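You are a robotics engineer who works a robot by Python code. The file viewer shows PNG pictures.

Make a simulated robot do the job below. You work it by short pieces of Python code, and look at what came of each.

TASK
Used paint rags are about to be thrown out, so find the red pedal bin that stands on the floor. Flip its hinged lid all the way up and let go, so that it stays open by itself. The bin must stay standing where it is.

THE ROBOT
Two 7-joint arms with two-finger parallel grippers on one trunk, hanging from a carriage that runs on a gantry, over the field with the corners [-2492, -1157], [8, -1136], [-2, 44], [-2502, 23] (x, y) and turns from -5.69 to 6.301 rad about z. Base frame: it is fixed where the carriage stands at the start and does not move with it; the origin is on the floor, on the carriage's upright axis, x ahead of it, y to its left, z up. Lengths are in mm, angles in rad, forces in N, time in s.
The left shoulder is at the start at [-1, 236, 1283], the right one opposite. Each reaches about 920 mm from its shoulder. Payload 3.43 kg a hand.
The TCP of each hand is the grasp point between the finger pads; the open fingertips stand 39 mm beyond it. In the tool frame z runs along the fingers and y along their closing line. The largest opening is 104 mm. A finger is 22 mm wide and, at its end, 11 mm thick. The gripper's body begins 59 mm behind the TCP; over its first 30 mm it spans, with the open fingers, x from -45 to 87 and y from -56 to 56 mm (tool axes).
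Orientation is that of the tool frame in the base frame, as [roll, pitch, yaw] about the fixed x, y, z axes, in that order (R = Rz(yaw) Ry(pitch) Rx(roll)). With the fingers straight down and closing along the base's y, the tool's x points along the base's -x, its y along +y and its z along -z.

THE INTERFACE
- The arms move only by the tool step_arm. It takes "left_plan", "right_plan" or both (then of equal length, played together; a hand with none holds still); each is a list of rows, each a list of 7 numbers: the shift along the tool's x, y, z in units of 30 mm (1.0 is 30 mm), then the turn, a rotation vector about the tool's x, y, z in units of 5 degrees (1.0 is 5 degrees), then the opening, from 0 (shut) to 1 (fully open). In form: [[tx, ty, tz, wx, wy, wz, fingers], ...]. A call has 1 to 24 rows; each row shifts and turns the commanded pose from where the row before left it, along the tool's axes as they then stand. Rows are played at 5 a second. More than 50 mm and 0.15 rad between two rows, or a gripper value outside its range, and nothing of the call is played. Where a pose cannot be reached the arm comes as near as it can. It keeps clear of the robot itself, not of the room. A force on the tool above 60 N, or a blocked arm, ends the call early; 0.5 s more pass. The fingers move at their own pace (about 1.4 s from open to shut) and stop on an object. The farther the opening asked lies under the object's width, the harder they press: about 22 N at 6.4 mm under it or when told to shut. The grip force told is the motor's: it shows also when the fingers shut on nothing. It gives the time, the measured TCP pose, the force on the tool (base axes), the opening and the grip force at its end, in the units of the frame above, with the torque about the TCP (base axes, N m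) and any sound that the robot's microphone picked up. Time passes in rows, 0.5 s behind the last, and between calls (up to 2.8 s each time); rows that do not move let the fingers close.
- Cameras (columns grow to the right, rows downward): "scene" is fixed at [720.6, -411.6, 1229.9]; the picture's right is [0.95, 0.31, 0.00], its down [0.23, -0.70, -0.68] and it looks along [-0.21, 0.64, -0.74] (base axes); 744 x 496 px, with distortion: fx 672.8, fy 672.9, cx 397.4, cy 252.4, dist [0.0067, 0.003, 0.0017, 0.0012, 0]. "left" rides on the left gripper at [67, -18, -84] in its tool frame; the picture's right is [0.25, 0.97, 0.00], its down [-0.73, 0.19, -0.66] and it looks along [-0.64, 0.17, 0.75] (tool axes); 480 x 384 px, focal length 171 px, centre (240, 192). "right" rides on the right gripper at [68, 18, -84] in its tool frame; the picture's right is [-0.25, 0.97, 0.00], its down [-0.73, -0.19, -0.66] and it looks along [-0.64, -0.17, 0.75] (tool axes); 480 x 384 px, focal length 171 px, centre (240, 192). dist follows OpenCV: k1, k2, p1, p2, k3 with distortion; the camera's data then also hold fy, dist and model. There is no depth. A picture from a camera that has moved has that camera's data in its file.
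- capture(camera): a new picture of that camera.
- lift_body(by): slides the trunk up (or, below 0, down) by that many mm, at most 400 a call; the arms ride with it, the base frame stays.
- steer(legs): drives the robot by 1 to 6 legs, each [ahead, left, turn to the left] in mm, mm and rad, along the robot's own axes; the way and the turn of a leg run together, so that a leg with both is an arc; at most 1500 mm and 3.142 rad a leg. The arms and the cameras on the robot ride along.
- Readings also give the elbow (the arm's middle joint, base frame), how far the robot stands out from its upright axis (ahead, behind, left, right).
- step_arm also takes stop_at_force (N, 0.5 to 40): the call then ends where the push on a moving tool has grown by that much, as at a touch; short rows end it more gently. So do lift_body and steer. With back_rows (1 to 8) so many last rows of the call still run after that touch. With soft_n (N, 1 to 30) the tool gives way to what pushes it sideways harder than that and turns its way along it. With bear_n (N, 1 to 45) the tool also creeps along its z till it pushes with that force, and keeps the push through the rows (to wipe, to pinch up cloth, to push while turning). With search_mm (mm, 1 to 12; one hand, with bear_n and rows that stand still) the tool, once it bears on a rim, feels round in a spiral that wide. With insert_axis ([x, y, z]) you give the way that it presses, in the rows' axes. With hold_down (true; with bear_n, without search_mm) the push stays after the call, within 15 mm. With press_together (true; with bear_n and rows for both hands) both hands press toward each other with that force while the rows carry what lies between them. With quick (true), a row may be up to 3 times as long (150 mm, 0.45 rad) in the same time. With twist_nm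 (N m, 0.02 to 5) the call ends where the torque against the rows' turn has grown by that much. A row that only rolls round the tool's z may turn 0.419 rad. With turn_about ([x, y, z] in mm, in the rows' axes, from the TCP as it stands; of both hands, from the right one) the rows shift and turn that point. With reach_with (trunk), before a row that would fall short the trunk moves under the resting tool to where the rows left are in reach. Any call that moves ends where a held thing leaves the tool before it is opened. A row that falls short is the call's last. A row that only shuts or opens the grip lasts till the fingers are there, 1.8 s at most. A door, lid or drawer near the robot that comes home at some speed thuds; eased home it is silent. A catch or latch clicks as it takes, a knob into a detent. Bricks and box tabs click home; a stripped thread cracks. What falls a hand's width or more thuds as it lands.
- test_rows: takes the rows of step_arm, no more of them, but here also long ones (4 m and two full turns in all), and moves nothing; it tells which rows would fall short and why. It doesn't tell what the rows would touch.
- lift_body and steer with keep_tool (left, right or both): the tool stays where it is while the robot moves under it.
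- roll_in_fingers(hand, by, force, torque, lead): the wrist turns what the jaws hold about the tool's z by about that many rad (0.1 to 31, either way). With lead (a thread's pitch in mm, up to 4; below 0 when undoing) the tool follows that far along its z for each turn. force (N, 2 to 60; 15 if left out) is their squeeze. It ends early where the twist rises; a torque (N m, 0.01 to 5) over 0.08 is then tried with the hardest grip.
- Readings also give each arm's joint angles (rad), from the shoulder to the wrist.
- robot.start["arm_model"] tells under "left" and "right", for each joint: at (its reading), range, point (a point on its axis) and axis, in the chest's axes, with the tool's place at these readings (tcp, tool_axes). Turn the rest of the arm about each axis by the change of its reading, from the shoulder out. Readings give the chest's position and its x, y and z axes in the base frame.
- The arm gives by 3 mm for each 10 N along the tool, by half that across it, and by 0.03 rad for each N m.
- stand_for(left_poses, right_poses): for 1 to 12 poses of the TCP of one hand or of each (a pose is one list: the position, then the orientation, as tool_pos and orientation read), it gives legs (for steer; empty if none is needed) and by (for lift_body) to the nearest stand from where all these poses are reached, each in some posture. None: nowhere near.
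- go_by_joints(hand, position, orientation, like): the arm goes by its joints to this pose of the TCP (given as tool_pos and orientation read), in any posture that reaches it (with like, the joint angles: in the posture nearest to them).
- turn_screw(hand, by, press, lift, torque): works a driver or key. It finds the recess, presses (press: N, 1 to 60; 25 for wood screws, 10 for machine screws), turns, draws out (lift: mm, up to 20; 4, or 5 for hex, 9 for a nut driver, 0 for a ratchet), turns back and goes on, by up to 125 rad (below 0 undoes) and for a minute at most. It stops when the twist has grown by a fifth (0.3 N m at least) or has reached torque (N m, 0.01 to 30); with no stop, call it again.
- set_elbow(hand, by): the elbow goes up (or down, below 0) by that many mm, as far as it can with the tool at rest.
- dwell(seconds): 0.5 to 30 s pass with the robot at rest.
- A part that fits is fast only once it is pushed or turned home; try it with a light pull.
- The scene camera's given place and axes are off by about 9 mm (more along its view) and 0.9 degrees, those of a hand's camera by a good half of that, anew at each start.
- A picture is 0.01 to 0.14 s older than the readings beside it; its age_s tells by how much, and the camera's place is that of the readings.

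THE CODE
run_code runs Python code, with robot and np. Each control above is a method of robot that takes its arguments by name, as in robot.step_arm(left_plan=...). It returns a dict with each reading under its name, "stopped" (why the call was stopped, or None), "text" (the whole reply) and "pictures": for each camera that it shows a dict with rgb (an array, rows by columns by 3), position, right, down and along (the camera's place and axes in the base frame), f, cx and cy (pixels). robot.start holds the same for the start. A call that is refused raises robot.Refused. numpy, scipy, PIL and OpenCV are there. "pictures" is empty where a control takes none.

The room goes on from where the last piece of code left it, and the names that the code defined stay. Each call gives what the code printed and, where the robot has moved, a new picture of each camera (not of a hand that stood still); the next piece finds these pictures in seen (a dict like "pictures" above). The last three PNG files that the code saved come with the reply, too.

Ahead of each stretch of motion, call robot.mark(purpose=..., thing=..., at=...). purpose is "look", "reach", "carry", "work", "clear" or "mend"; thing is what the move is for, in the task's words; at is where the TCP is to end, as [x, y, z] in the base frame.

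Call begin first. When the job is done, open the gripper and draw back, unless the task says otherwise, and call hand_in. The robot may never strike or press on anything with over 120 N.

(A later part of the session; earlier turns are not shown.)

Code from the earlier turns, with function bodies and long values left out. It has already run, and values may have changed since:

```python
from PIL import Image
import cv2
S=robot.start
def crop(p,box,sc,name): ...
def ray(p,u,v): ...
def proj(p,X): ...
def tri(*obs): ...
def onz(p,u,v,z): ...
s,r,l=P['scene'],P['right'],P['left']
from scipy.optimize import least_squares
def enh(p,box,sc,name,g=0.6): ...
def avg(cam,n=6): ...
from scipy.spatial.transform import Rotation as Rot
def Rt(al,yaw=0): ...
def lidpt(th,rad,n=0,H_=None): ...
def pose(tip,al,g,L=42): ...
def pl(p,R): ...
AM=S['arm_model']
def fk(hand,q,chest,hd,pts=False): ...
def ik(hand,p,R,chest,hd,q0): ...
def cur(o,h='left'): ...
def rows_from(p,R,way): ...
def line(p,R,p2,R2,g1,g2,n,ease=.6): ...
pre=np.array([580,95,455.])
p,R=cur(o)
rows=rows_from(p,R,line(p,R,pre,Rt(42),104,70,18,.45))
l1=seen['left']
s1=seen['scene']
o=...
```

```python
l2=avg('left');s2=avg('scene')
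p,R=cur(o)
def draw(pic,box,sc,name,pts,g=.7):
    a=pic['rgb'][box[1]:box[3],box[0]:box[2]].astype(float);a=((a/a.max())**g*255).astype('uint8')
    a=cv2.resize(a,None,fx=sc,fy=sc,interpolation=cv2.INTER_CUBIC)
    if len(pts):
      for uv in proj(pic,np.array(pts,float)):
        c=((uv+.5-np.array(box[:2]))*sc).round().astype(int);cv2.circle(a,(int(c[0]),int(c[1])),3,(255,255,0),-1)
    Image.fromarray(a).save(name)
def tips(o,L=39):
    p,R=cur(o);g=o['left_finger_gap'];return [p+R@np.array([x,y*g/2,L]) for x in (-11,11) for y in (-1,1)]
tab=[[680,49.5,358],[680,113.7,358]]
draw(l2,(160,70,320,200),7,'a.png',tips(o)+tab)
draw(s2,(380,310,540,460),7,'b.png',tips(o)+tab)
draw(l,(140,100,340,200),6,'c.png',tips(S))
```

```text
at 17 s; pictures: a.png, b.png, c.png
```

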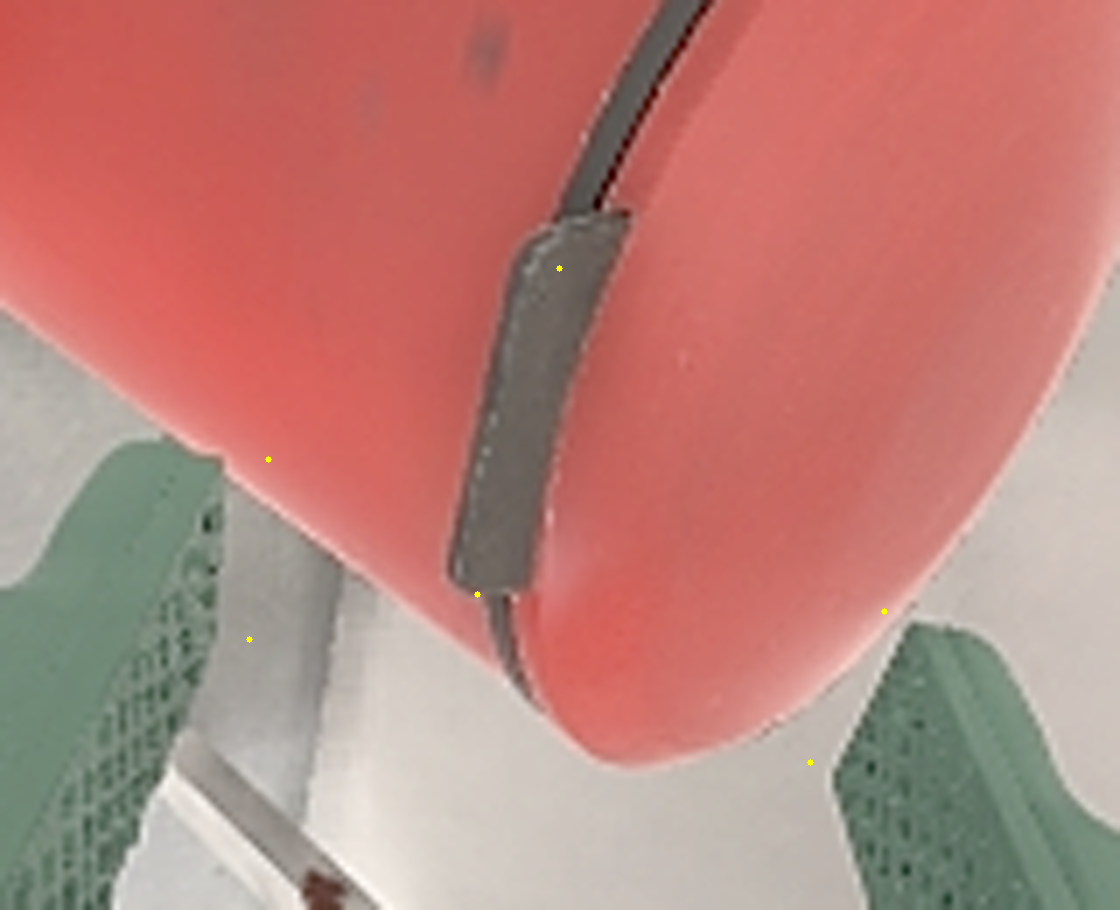

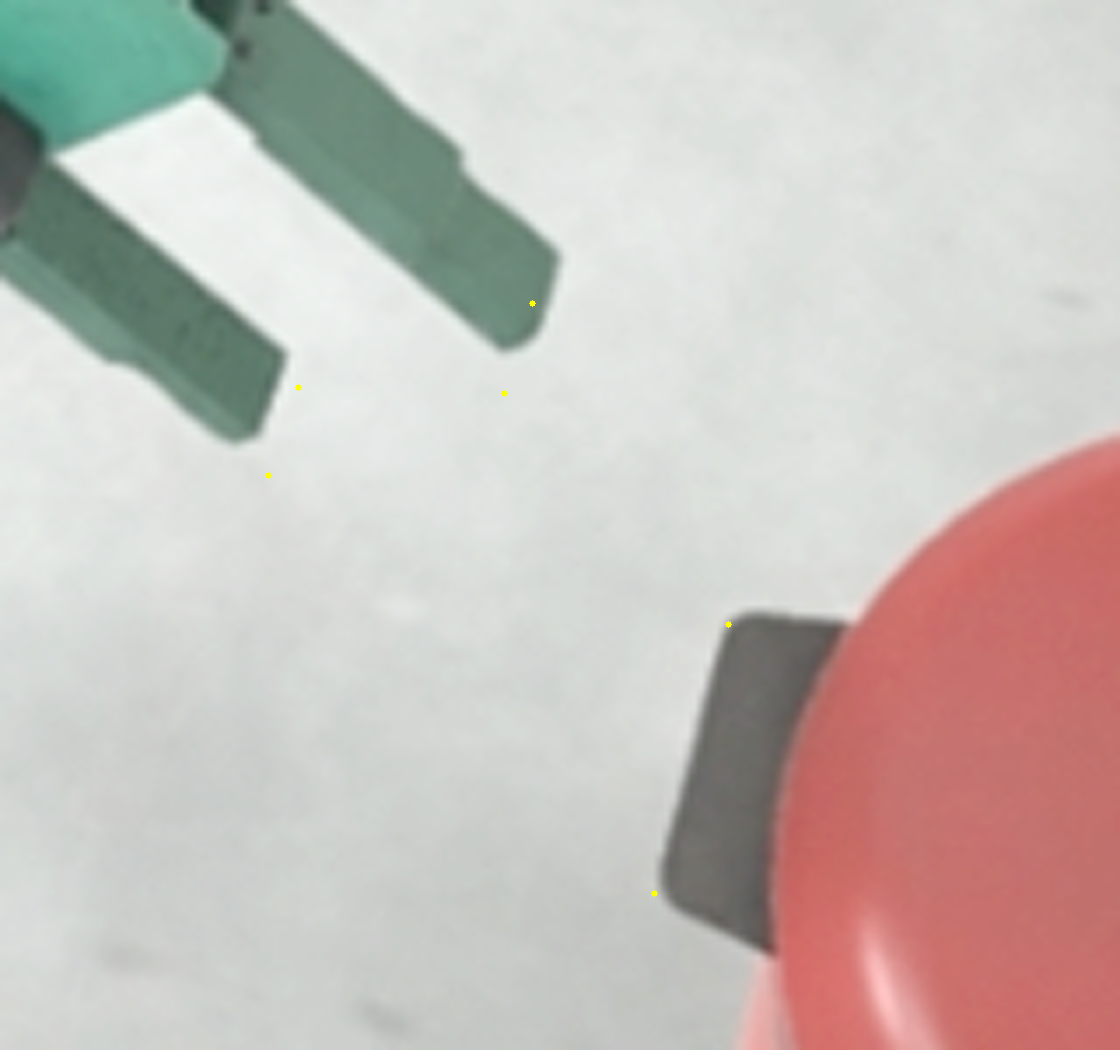

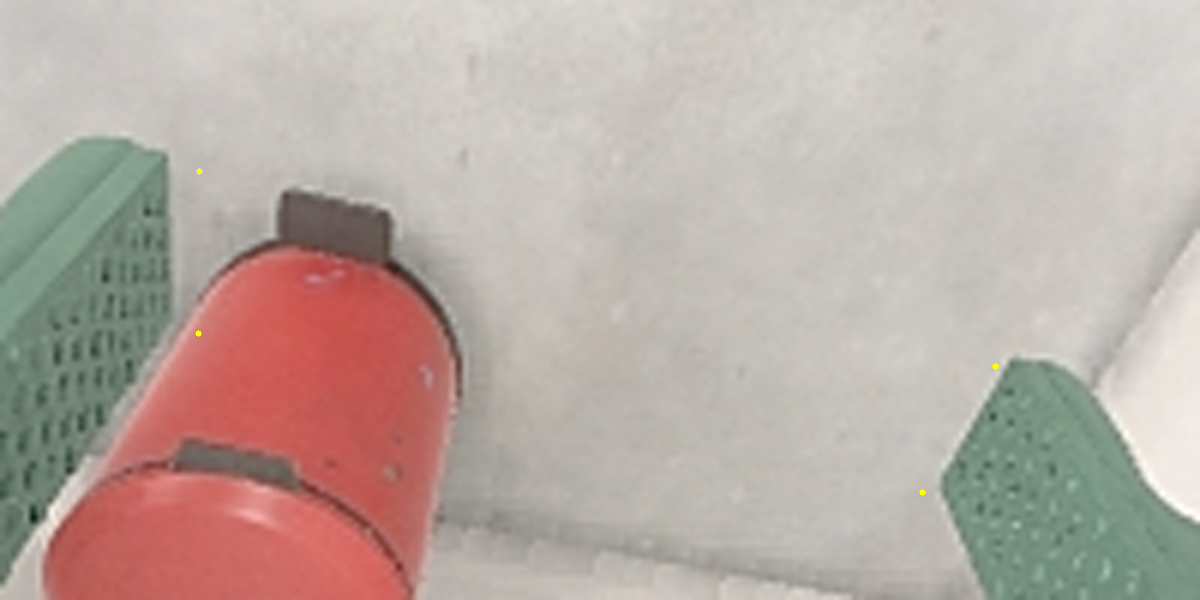

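```python
draw(s,(20,20,320,380),3,'a.png',tips(S))
draw(s1,(245,180,345,290),9,'b.png',[])
draw(l2,(80,0,340,200),5,'c.png',[])
```

```text
at 17 s; pictures: a.png, b.png, c.png
```

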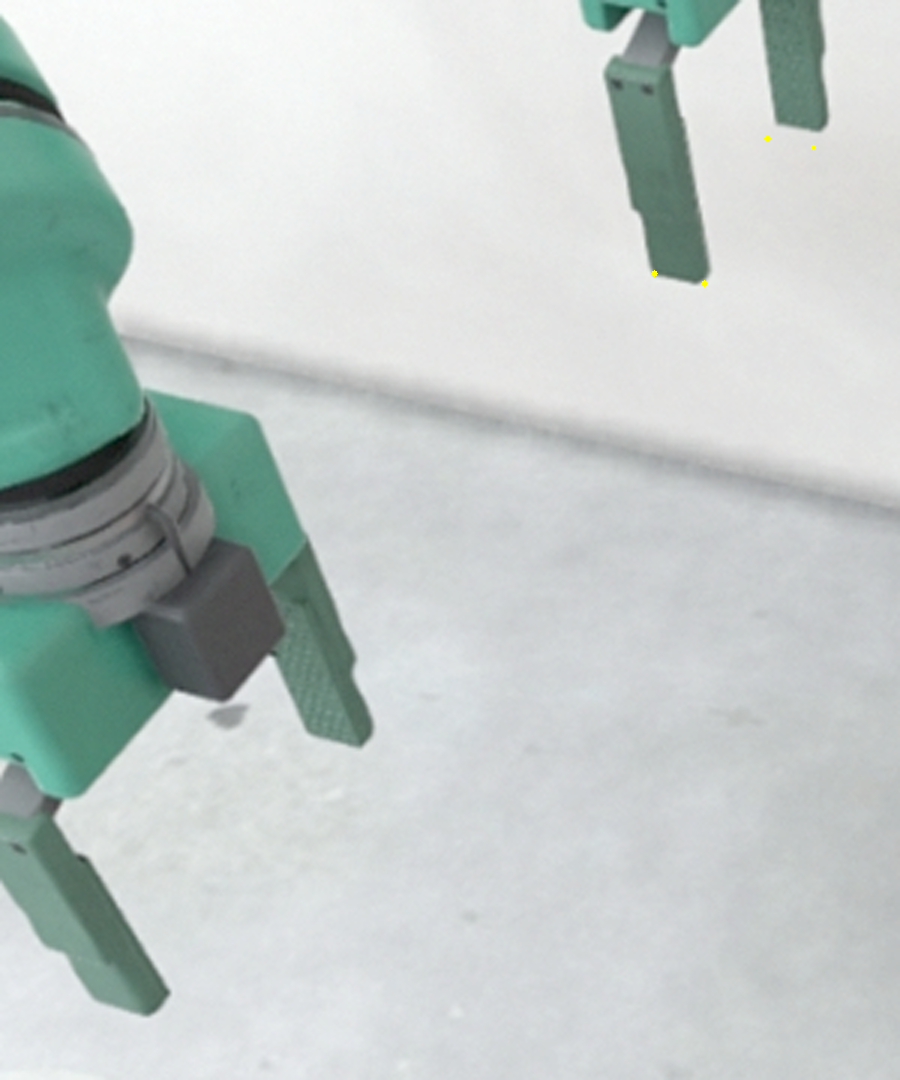

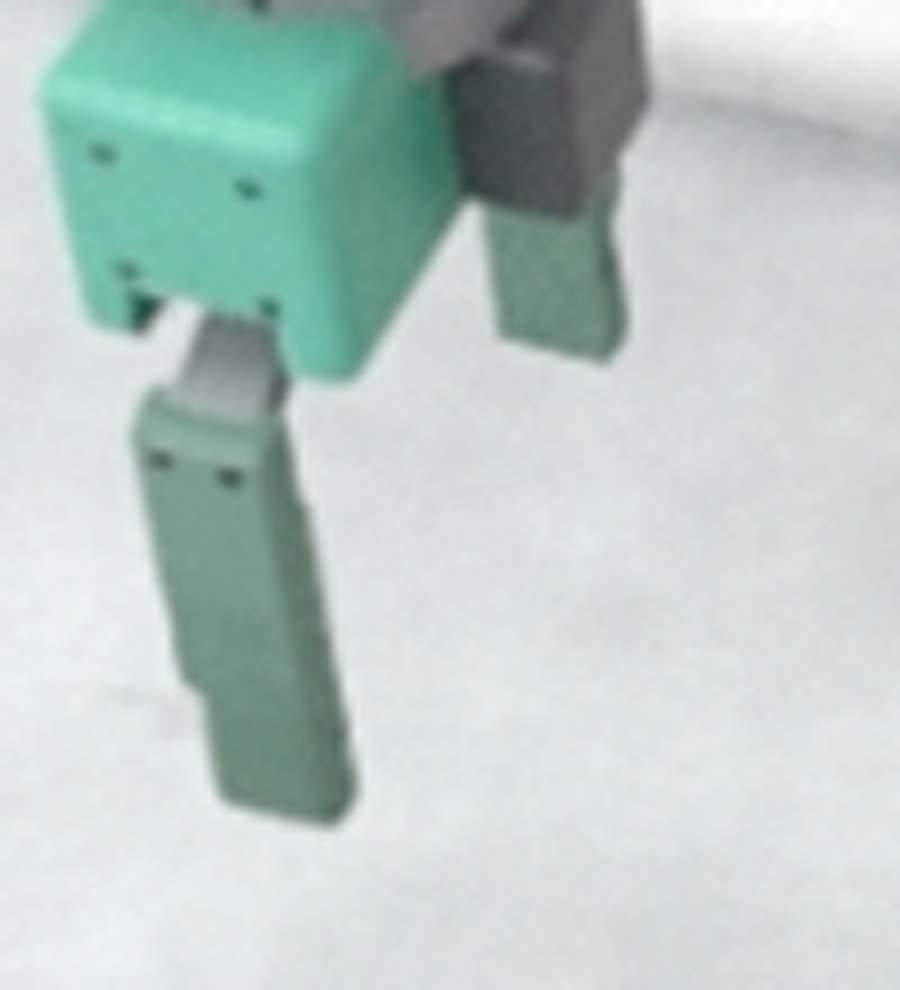

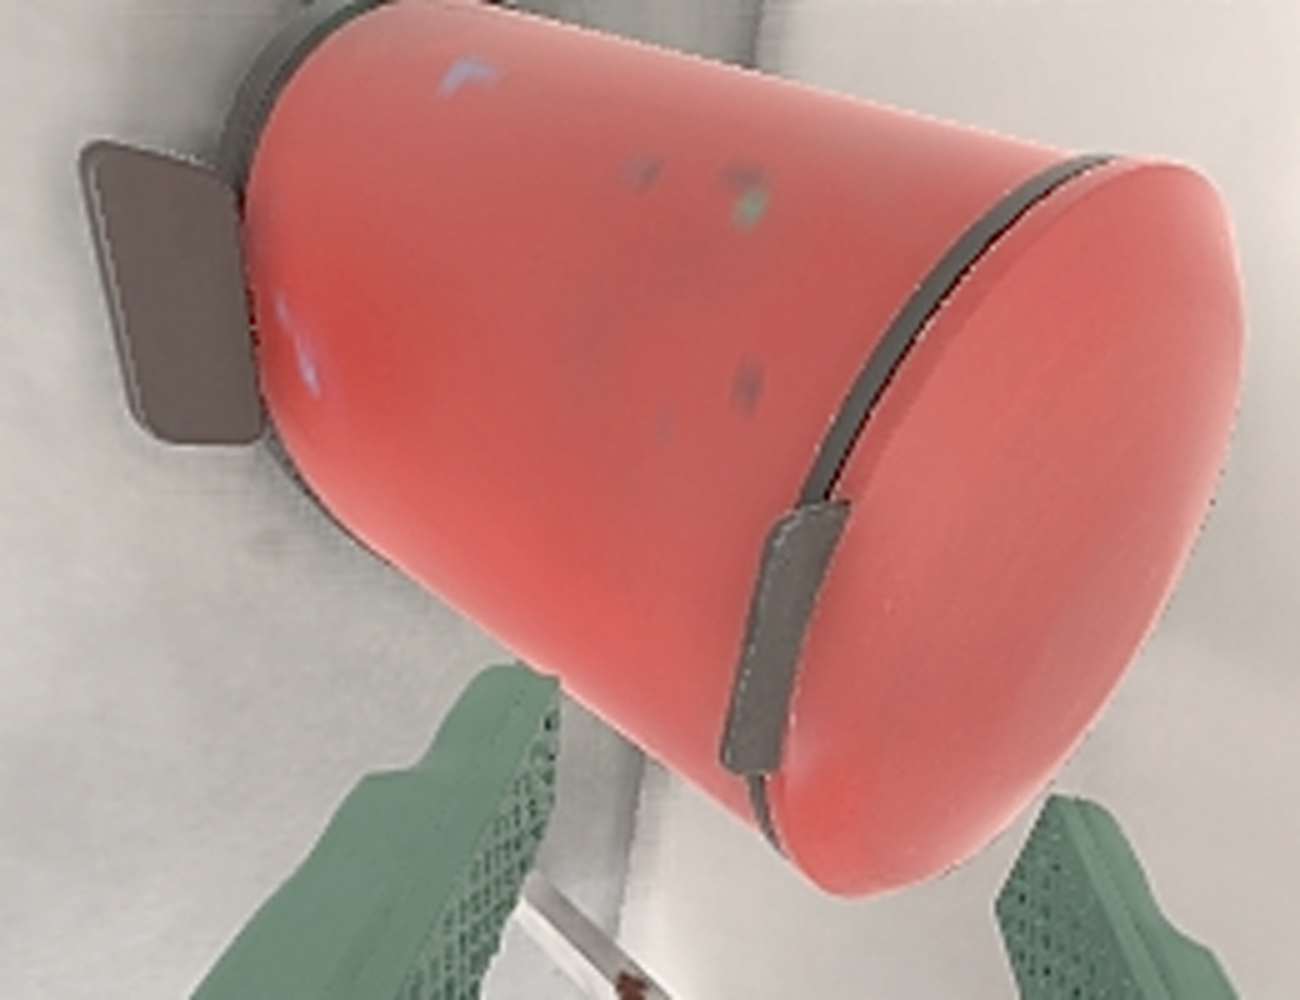

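```python
def px(c,org,sc): return np.array(c)/sc+np.array(org)-.5
def adj(pic,d):
    C=np.stack([pic['right'],pic['down'],pic['along']],1);q=dict(pic)
    q['position']=pic['position']+C@d[:3];C=C@Rot.from_rotvec(d[3:]).as_matrix()
    q['right'],q['down'],q['along']=C.T;return q
o2=o
P0=cur(S);PR=cur(S,'right');P1=(np.array([338,218.3,506.3]),P0[1]);P2=cur(o2)
# known tip obs: (cam id, pic, pose, gap, sx, sy, uv)
K_=[(0,s,P0,104,1,1,px((776,124),(20,20),3)),(0,s,P0,104,-1,1,px((822,132),(20,20),3)),
(0,s,PR,104,1,1,px((305,731),(20,20),3)),(0,s,PR,104,-1,1,px((362,747),(20,20),3)),
(0,s,P1,104,1,1,px((500,336),(245,180),9)),(0,s,P1,104,-1,1,px((608,364),(245,180),9)),
(0,s,P2,69.3,1,-1,px((288,353),(380,310),7)),(0,s,P2,69.3,-1,-1,px((258,436),(380,310),7)),
(1,l,P0,104,1,-1,px((167,152),(140,100),6)),(1,l,P0,104,-1,-1,px((170,320),(140,100),6)),
(1,l,P0,104,1,1,px((1010,358),(140,100),6)),(1,l,P0,104,-1,1,px((940,486),(140,100),6)),
(1,l2,P2,69.3,1,-1,px((225,459),(160,70),7)),(1,l2,P2,69.3,-1,-1,px((214,645),(160,70),7)),
(1,l2,P2,69.3,1,1,px((910,621),(160,70),7)),(1,l2,P2,69.3,-1,1,px((832,776),(160,70),7))]
U={'tabL':[(0,s,px((730,609),(380,310),7)),(1,l2,px((528,238),(160,70),7)),(1,l,px((510,497),(125,115),8)),(2,r,px((568,514),(260,120),8))],
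'tabR':[(0,s,px((655,894),(380,310),7)),(1,l2,px((450,588),(160,70),7)),(1,l,px((366,463),(125,115),8)),(2,r,px((412,546),(260,120),8))],
'rootL':[(0,s,px((851,624),(380,310),7)),(1,l2,px((634,210),(160,70),7)),(1,l1,px((588,376),(100,210),9)),(1,l,px((517,533),(125,115),8))],
'rootR':[(1,l2,px((530,594),(160,70),7)),(1,l1,px((288,337),(100,210),9)),(1,l,px((349,503),(125,115),8)),(2,r,px((408,584),(260,120),8))],
'spot':[(1,l2,px((746,385),(80,0),5)),(1,l1,px((679,247),(100,210),9)),(1,l,px((560,497),(125,115),8)),(2,r,px((563,497),(260,120),8))],
'green':[(1,l2,px((750,208),(80,0),5)),(1,l1,px((820,217),(100,210),9)),(1,l,px((641,512),(125,115),8))],
'blue':[(1,l2,px((462,73),(80,0),5)),(1,l,px((689,379),(125,115),8))],
'pedL':[(1,l2,px((82,135),(80,0),5)),(1,l,px((644,161),(125,115),8)),(2,r,px((381,145),(260,120),8)),(0,s,px((115,852),(440,380),9))],
'pedR':[(1,l2,px((142,443),(80,0),5)),(1,l,px((496,130),(125,115),8)),(2,r,px((226,183),(260,120),8))]}
names=list(U)
def res(x):
    d=x[:18].reshape(3,6);dg1,dg2,dL,w=x[18:22];X=x[22:].reshape(-1,3);e=[]
    for c,pic,(p,R),g,sx,sy,uv in K_:
        T=p+R@np.array([sx*(11+w),sy*(g+(dg1 if g>100 else dg2))/2,39+(0 if g>100 else dL)])
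        e+=list((proj(adj(pic,d[c]),T)[0]-uv)/.8)
    for n,Xi in zip(names,X):
        for c,pic,uv in U[n]: e+=list((proj(adj(pic,d[c]),Xi)[0]-uv)/.6)
    e+=list(d[0]/[6,6,10,.01,.01,.01])+list(d[1]/[3,3,5,.006,.006,.006])+list(d[2]/[3,3,5,.006,.006,.006])+[dg1/2,dg2/4,dL/6,w/1]
    return np.array(e)
x0=np.r_[np.zeros(22),np.concatenate([tri(*[(pic,*uv) for c,pic,uv in U[n]])[0] for n in names])]
F=least_squares(res,x0,x_scale='jac');D=F.x[:18].reshape(3,6)
print(D[:,:3],np.degrees(D[:,3:]),F.x[18:22]);print(F.fun)
for n,X in zip(names,F.x[22:].reshape(-1,3)):print(n,X)
```

```text
[[-5.38 -0.92 -0.73]
 [ 0.24  0.63  6.77]
 [-1.25 -0.4   1.76]] [[-0.36  0.16 -0.28]
 [ 0.26  0.09  0.23]
 [ 0.05 -0.11  0.07]] [ 0.82  1.72 -4.38 -0.35]
[ 0.34  0.28 -0.03  0.58  0.39  0.19 -1.22 -0.37 -0.06 -0.04  0.18 -0.2   0.24 -0.25  0.29 -0.08 -0.06 -0.03 -0.12 -0.11  0.45  0.02 -0.7   0.08  0.37 -0.49
 -0.36 -0.03  0.07  0.11 -0.2   0.41 -0.18  0.37  0.37  0.04  0.46 -0.66  0.34 -0.02  0.13 -0.37 -0.1  -0.29 -0.98  0.27 -0.58 -0.3   0.09 -0.31 -0.27  0.36
  0.11 -0.64  0.39  1.27 -0.49  0.27  0.52  0.66  0.39  0.07 -0.44  0.3   0.31  0.35  0.33 -0.23  0.7  -0.35 -0.12 -0.3   0.45 -0.22 -0.34 -0.57 -0.47 -0.53
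  0.21 -0.    0.12 -0.62 -0.32  0.16  0.23  0.97  0.47  0.08 -0.06  0.22 -0.03 -0.32 -0.95 -0.13  0.17  0.2  -0.9  -0.15 -0.07 -0.64  0.28 -0.49  0.08  0.21
  1.35  0.76  0.25  0.66 -0.42 -0.13  0.35  0.15 -0.32  0.2   0.41  0.43 -0.73 -0.35]
tabL [679.55 113.89 352.8 ]
tabR [680.33  46.81 352.18]
rootL [704.59 118.71 353.74]
rootR [699.2   43.77 357.97]
spot [710.64 130.76 306.08]
green [739.02 166.18 268.51]
blue [754.64 174.94 100.57]
pedL [649.45 124.88  42.16]
pedR [647.76  32.84  47.33]
at 17 s; pictures: none, as the robot has not moved
```

```python
L2=adj(l2,D[1]);S2=adj(s2,D[0]);L0=adj(l,D[1]);L1=adj(l1,D[1])
def redmask(pic):
    a=pic['rgb'].astype(float);return (a[...,0]>1.5*a[...,1])
m=redmask(L2)
ang=np.radians(np.arange(0,360,4))
def circ(rr,z,c=(822,81)): return np.stack([c[0]+rr*np.cos(ang),c[1]+rr*np.sin(ang),z+0*ang],1)
# rim seam fit
seam=[(L2,px(c,(80,0),5)) for c in ((828,495),(870,405),(930,310),(995,240),(1060,187),(1110,160),(766,790),(785,850))]+[(S2,px(c,(440,380),9)) for c in ((480,760),(540,900),(630,1035))]+[(L1,px(c,(100,210),9)) for c in ((150,352),(250,322),(680,378),(780,435),(860,520))]
for z in (344,348,352):
    Q=np.array([onz(pic,*uv,z)[:2] for pic,uv in seam]);f=least_squares(lambda c:np.linalg.norm(Q-c[:2],axis=1)-c[2],[800,80,110]);print(z,f.x,f.fun)
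for rr in (0,30,60,80,90,100,110,115,120):
    for z in range(360,420):
        uv=proj(L2,circ(rr,z)[np.abs(((np.degrees(ang)+180)%360)-180)<110]).round().astype(int)
        if not m[uv[:,1],uv[:,0]].all(): break
    print(rr,z)
for z in (350,358): print(onz(S2,*px((403,440),(630,400),9),z),onz(S2,*px((388,850),(630,400),9),z),onz(S2,*px((384,620),(630,400),9),z))
print([onz(S2,*uv,0) for uv in ((661,266),(653,400))],onz(L2,232,12,0),onz(L2,194,250,0),onz(L1,215,222,0),onz(L0,215,187,0))
draw(L2,(200,20,340,190),6,'a.png',np.r_[circ(123,348),circ(123,359)][::2])
draw(S2,(460,356,700,496),5,'b.png',np.r_[circ(123,348),circ(123,359)][::2])
```

```text
344 [824.78  80.85 122.73] [ 0.14  1.26  1.51  0.2   0.35  1.56 -0.13  0.43  1.98  1.31  0.56 -2.4  -1.76 -1.3  -2.94 -0.78]
348 [817.44  82.92 120.69] [-0.01  0.94  1.25 -0.25 -0.27  0.72 -0.48 -0.26 -0.3   0.54  1.29 -1.15 -0.2   0.26 -1.77 -0.32]
352 [810.01  84.85 118.73] [-0.27  0.67  0.86 -0.66 -0.88 -0.02 -1.11 -1.1  -2.29  0.04  2.27 -0.03  1.29  1.75 -0.62  0.1 ]
0 400
30 392
60 383
80 377
90 373
100 370
110 366
115 363
120 360
[950.8 121.3 350. ] [951.9  53.4 350. ] [949.5  90.1 350. ]
[948.7 116.5 358. ] [949.8  49.2 358. ] [947.4  85.5 358. ]
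[array([989.8, 814.2,   0. ]), array([997.5, 430. ,   0. ])] [1000.9  228.8    0. ] [ 1017.1 -1070.7     0. ] [1000.2  255.1    0. ] [1000.   225.9    0. ]
at 17 s; pictures: a.png, b.png
```

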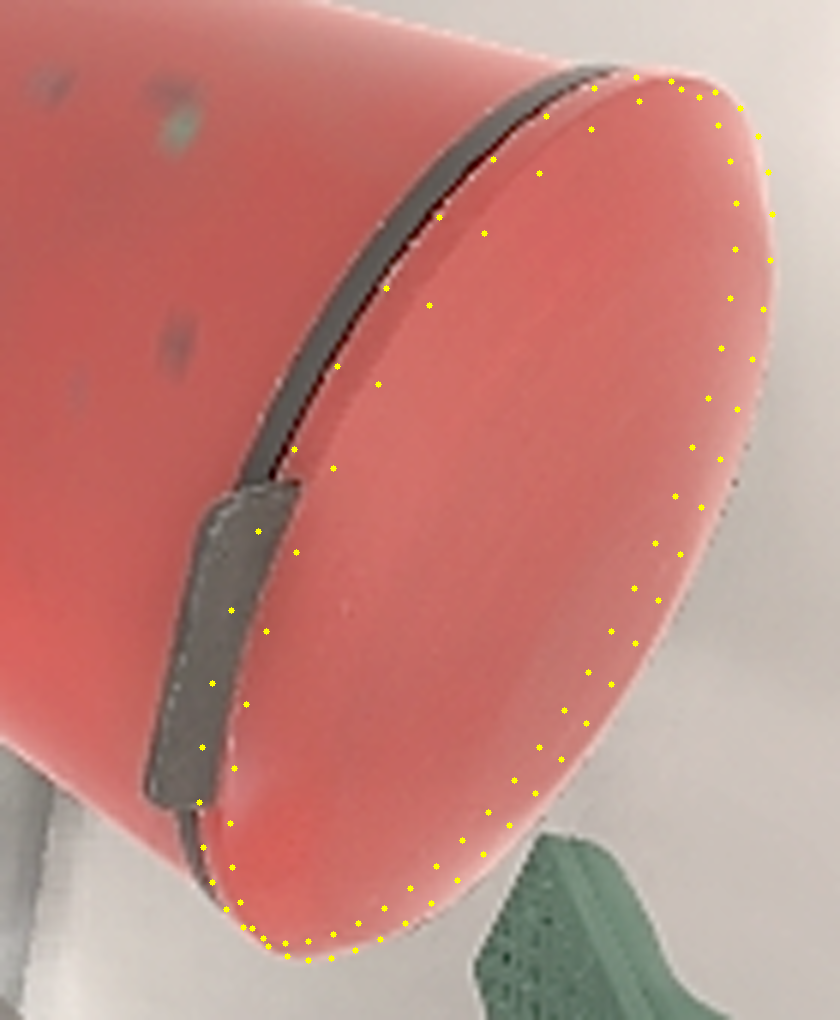

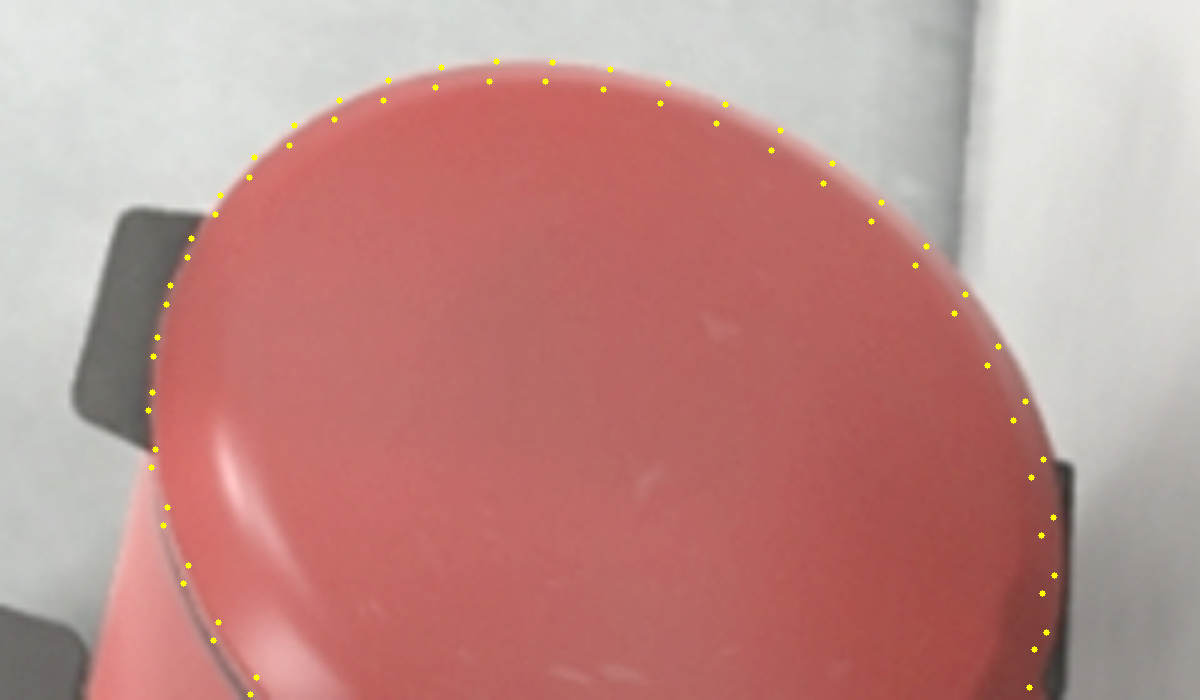

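```python
H=np.array([946,81,348.])
p,R=cur(o)
pt,Rg=pose(np.array([690,80,330.]),36,71,35)
w=line(p,R,pt,Rg,70,70,11,.8)
rows=rows_from(p,R,w)
print(robot.test_rows(left_plan=rows)['text'])
arc=[(*pose(lidpt(th,253,-8),36+19*th/100,40,35),40) for th in range(0,101,10)]
print(robot.test_rows(left_plan=rows_from(p,R,w+arc))['text'])
robot.mark(purpose='reach',thing='lid of the red pedal bin',at=pt.tolist())
o=robot.step_arm(left_plan=rows);print(pt,o['text'])
l3=avg('left',4);s3=avg('scene',4);L3=adj(l3,D[1]);S3=adj(s3,D[0])
tab=[[680.3,46.8,352.5],[679.6,113.9,352.5]]
draw(L3,(140,60,340,220),6,'a.png',tips(o,35)+tab)
draw(S3,(430,350,570,480),7,'b.png',tips(o,35)+tab)
```

```text
every row is in reach
every row is in reach
[682.55  80.   379.29] clock: 19.6
left_tool_pos: [682.5, 80.5, 378.1]
left_orientation: [2.2, -0.005, 1.574]
left_contact_force: [0.2, 0.6, -0.4]
left_ft_torque: [0.0, 0.02, 0.04]
left_finger_gap: 69.3
left_gripper_force: 0.1
left_joint angles: [0.908, -0.361, 0.344, 1.19, -0.368, -0.298, -0.99]
left_elbow: [179.6, 124.7, 684.7]
right_tool_pos: [57.1, -325.3, 456.7]
right_orientation: [3.14, -0.001, 2.104]
right_contact_force: [0.3, -0.6, -0.7]
right_ft_torque: [0.01, -0.03, 0.03]
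right_finger_gap: 103.7
right_gripper_force: 0.1
right_joint angles: [-0.374, -0.555, 0.578, 1.567, 0.628, -1.939, 1.004]
right_elbow: [-241.0, -90.2, 698.7]
left joints allow a turn about the tool's z of: [3.84, -4.014]
trunk travel left (down, up): [-12.0, 628.0]
robot x, y, heading: [-2.3, -0.9, -1.039]
stands out: [373.0, 165.0, 681.0, 342.0]
chest position: [-1.5, 0.3, 998.4]
chest axes: [[0.5079, -0.8614, 0.0], [0.8614, 0.5079, -0.0001], [0.0001, 0.0, 1.0]]
at 20 s; pictures: scene, left, a.png, b.png
```

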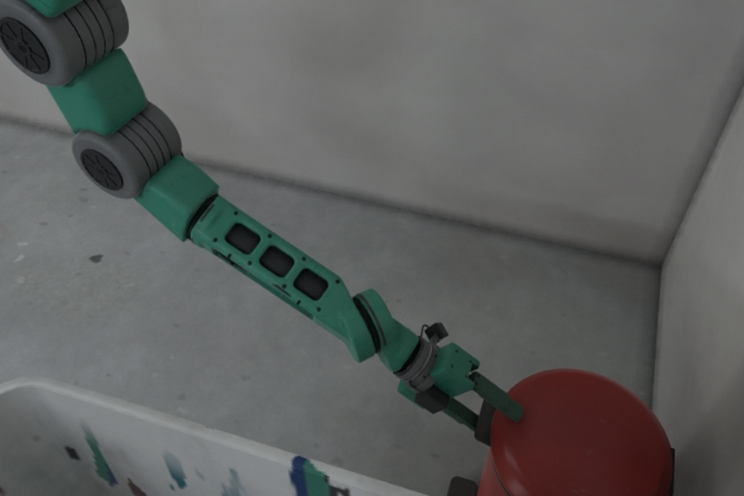

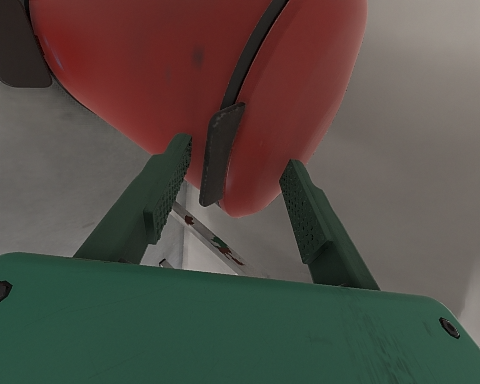

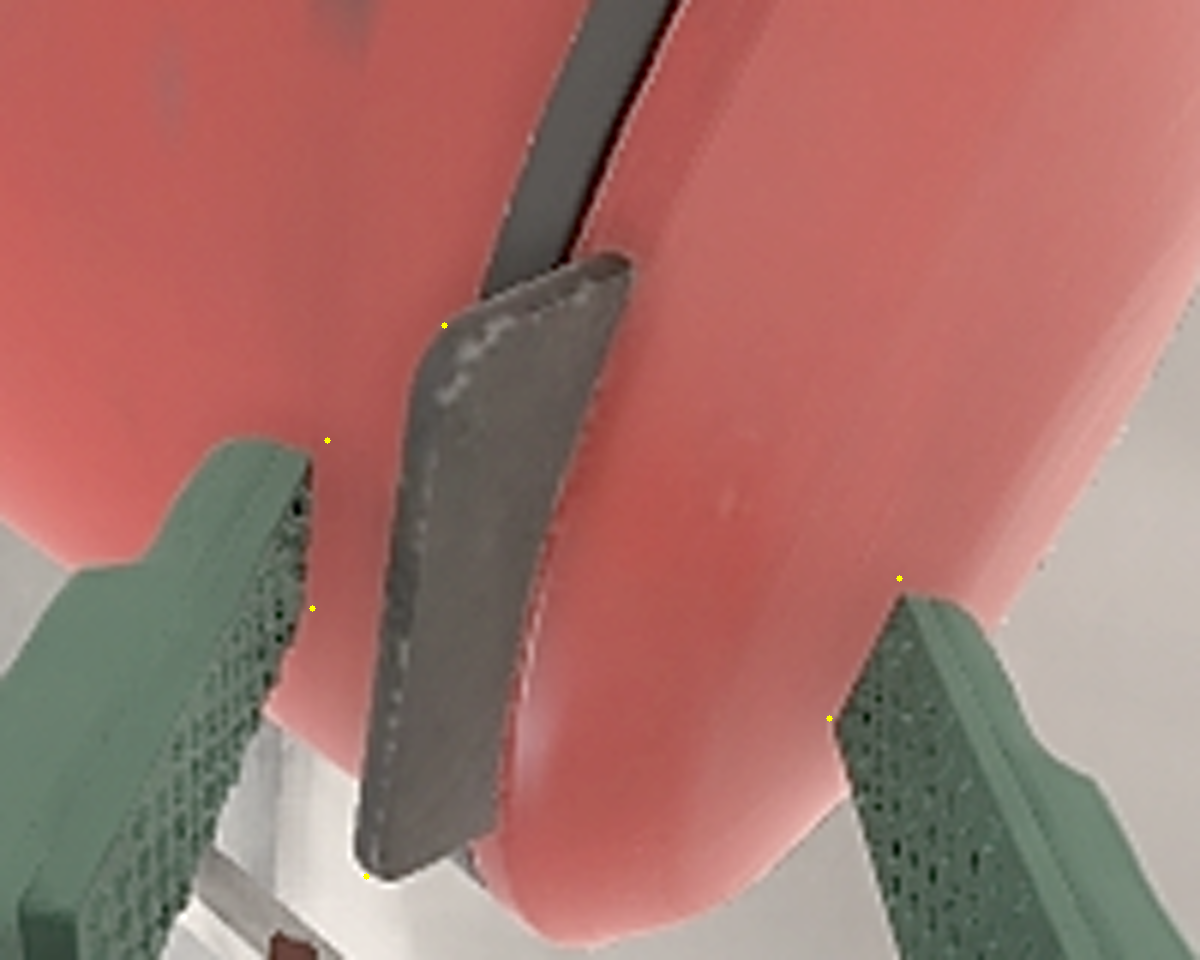

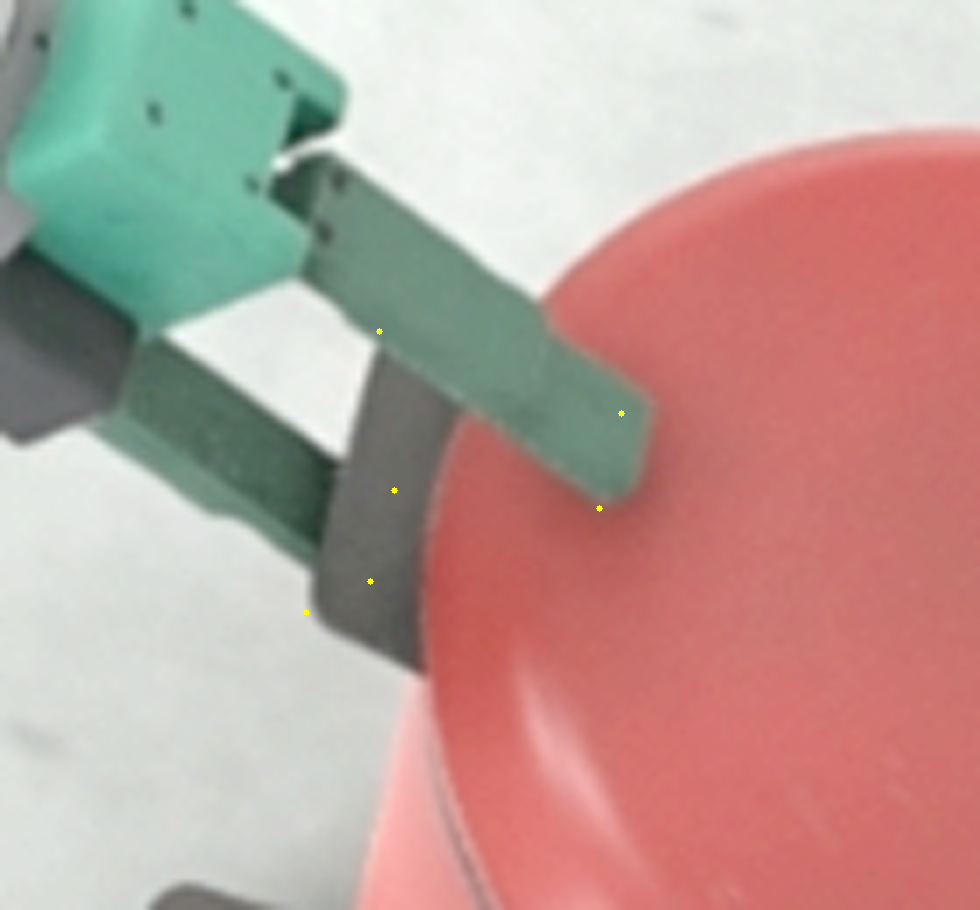

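```python
p,R=cur(o)
tip0=p+R@np.array([0,-35.5,34.5]);d=tip0-H;th0=np.degrees(np.arctan2(d[2],-d[0]));r0=np.hypot(d[0],d[2]);print(tip0,th0,r0)
Lg=lambda g:np.interp(g,[30,70],[32,34.5])
w=[];n=24
for i in range(1,n+1):
    u=i/n;u=u-.65*np.sin(2*np.pi*u)/(2*np.pi);th=th0+(62-th0)*u
    rad=np.interp(th,[th0,-1.5,3,15],[r0,253.5,253,250]);al=np.interp(th,[0,62],[36,48]);g=np.interp(th,[15,55],[70,30])
    w.append((*pose(lidpt(th,rad),al,g+1,Lg(g)),g))
rows=rows_from(p,R,w)
t=robot.test_rows(left_plan=rows)['text'];print(t)
robot.mark(purpose='work',thing='lid of the red pedal bin',at=w[-1][0].tolist())
o=robot.step_arm(left_plan=rows);print(w[-1][0],o['text'])
l4=avg('left',4);s4=avg('scene',4);L4=adj(l4,D[1]);S4=adj(s4,D[0])
draw(L4,(140,40,340,240),5,'a.png',tips(o,32))
draw(S4,(500,250,744,496),4,'b.png',tips(o,32))
```

```text
[689.5   80.77 329.1 ] -4.215141914359122 257.1951751345126
every row is in reach
[818.74  81.   602.89] clock: 24.8
left_tool_pos: [819.4, 81.2, 603.6]
left_orientation: [2.41, 0.001, 1.569]
left_contact_force: [-0.6, 0.2, 0.2]
left_ft_torque: [0.0, 0.03, 0.03]
left_finger_gap: 29.9
left_gripper_force: 0.4
left_joint angles: [0.958, -0.143, 0.744, 1.168, 0.278, -1.223, -1.143]
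left_elbow: [300.5, 113.2, 726.2]
right_tool_pos: [57.6, -325.4, 456.7]
right_orientation: [3.14, 0.0, 2.104]
right_contact_force: [-0.4, 0.1, -0.2]
right_ft_torque: [-0.02, -0.03, -0.05]
right_finger_gap: 103.7
right_gripper_force: 0.1
right_joint angles: [-0.374, -0.555, 0.578, 1.567, 0.628, -1.937, 1.004]
right_elbow: [-241.0, -90.2, 698.7]
left joints allow a turn about the tool's z of: [1.745, -4.189]
trunk travel left (down, up): [-12.0, 628.0]
robot x, y, heading: [-2.2, -0.9, -1.039]
stands out: [374.0, 165.0, 785.0, 342.0]
chest position: [-1.1, 0.2, 998.4]
chest axes: [[0.5079, -0.8614, 0.0001], [0.8614, 0.5079, 0.0001], [-0.0002, 0.0, 1.0]]
at 25 s; pictures: scene, left, a.png, b.png
```

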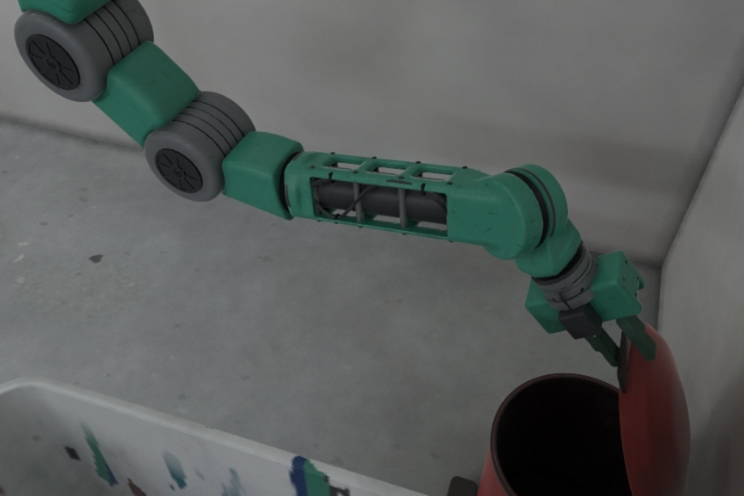

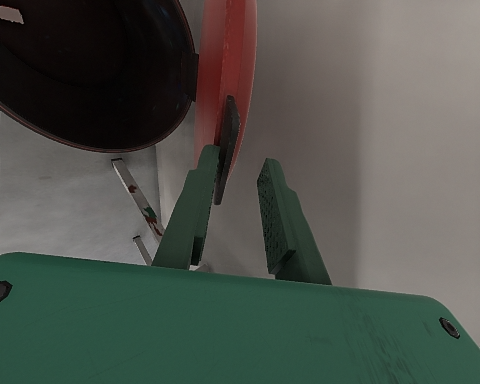

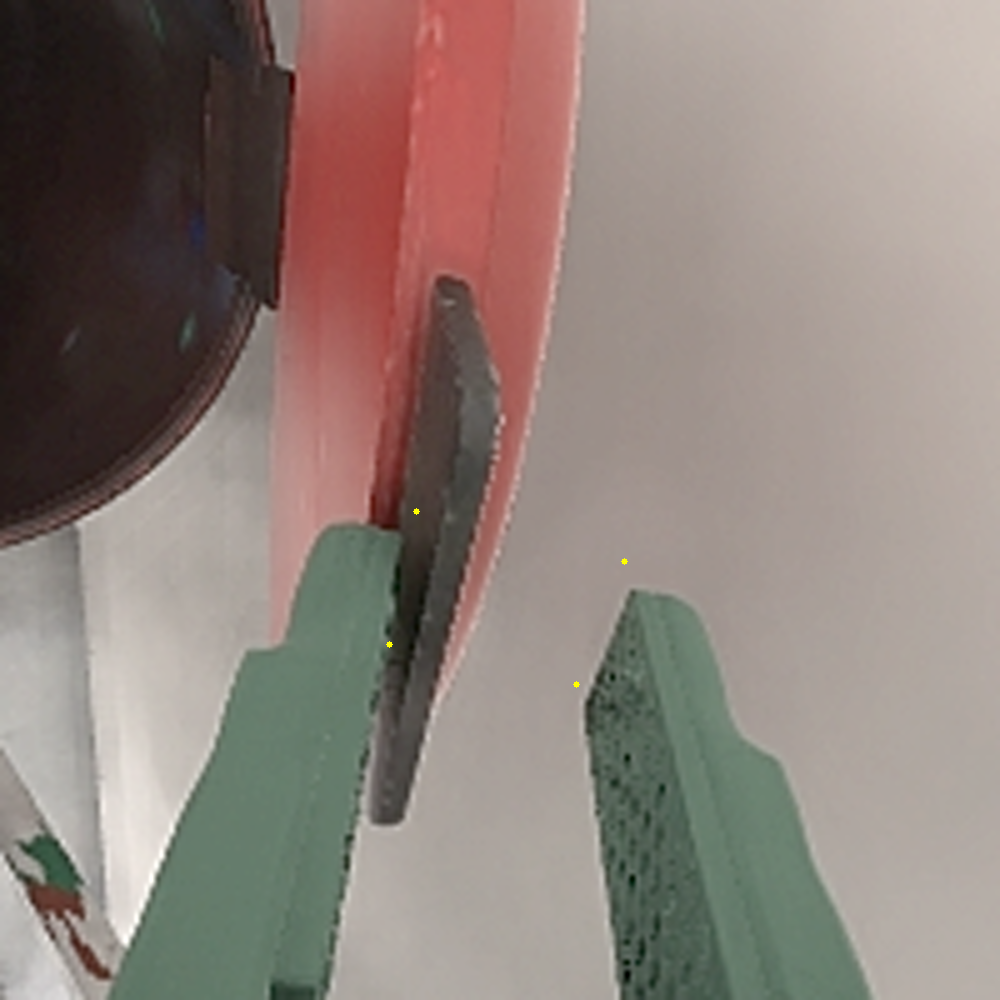

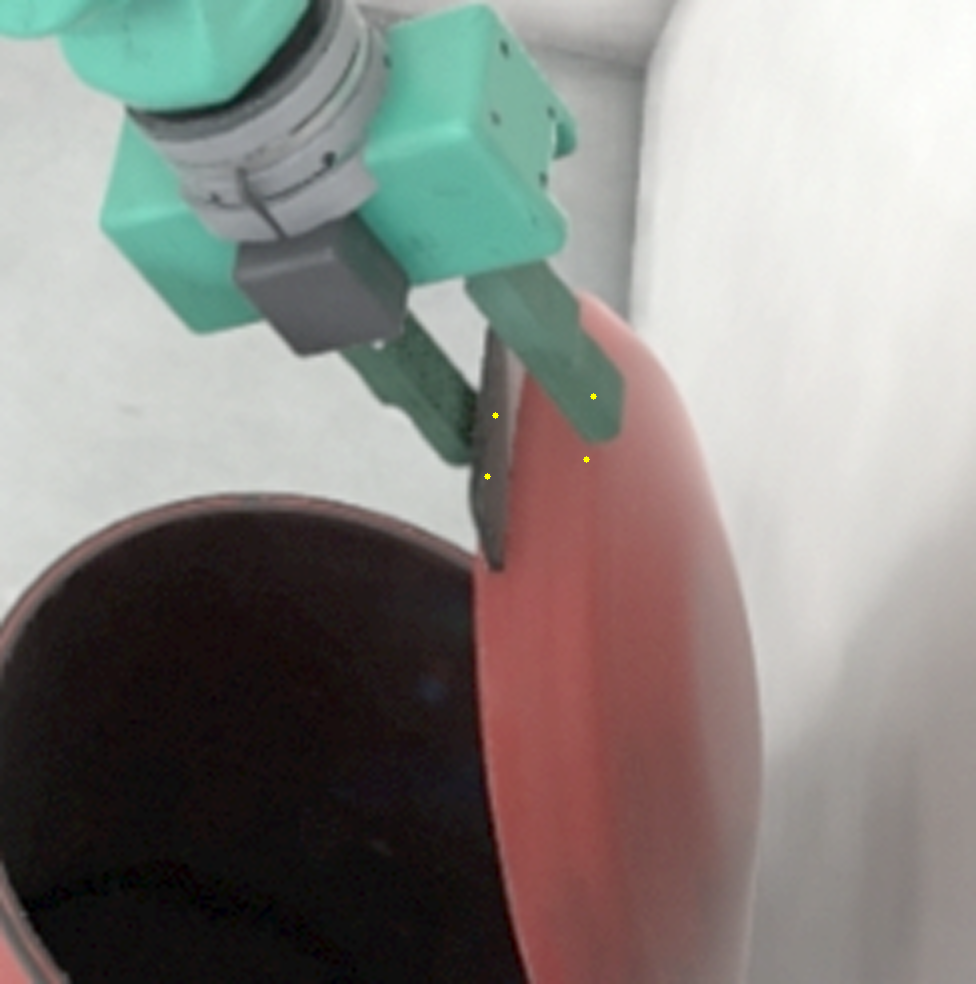

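```python
def ony(pic,uv,y):
    a,d=ray(pic,*uv);return a+d*(y-a[1])/d[1]
p,R=cur(o)
def pol(X): d=X-H;return round(np.degrees(np.arctan2(d[2],-d[0])),1),round(np.hypot(d[0],d[2]),1)
for nm,c,y in (('tabL',(487,385),114),('tabR',(388,826),47),('rootL',(450,278),118.7),('tip-+',(402,538),91.8),('tip++',(634,591),91.8),('tip+-',(585,708),70.6),('hingeL',(293,72),120),('hingeR',(277,308),44)):
    X=ony(L4,px(c,(140,40),5),y);print(nm,X,R.T@(X-p),pol(X))
for a,b in (((487,385),(499,320)),((388,826),(482,528))):
    X,e=tri((L4,*px(a,(140,40),5)),(S4,*px(b,(500,250),4)));print(X,e,R.T@(X-p),pol(X))
def lidcirc(th,n,rr=124):
    return np.array([lidpt(th,124+rr*np.cos(a),n)+[0,rr*np.sin(a),0] for a in ang])
draw(S4,(470,280,744,496),4,'b.png',np.r_[lidcirc(60.5,0),circ(123,346)])
draw(L4,(0,0,300,240),4,'a.png',np.r_[lidcirc(60.5,0),circ(123,346)],.5)
```

```text
tabL [825.32 114.   581.61] [ 32.83 -10.31  20.25] (np.float64(62.7), np.float64(262.9))
tabR [823.42  47.   584.67] [-34.17  -9.63  16.84] (np.float64(62.6), np.float64(266.5))
rootL [835.09 118.7  561.53] [ 37.57 -16.46  41.71] (np.float64(62.6), np.float64(240.6))
tip-+ [823.55  91.8  574.87] [ 10.64 -16.11  24.13] (np.float64(61.6), np.float64(257.8))
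tip++ [847.43  91.8  595.74] [10.66 15.6  24.55] (np.float64(68.3), np.float64(266.6))
tip+- [848.1  70.6 595.1] [-10.54  15.69  25.52] (np.float64(68.4), np.float64(265.8))
hingeL [910.4 120.  403. ] [ 39.16 -66.33 209.99] (np.float64(57.1), np.float64(65.5))
hingeR [945.88  44.   347.97] [-36.72 -76.63 274.79] (np.float64(-13.6), np.float64(0.1))
[824.4 115.1 583.6] [0.9, 0.9] [33.93 -9.66 18.16] (np.float64(62.7), np.float64(265.1))
[827.1  43.  582. ] [0.8, 0.8] [-38.16  -8.67  21.29] (np.float64(63.1), np.float64(262.5))
at 25 s; pictures: b.png, a.png
```

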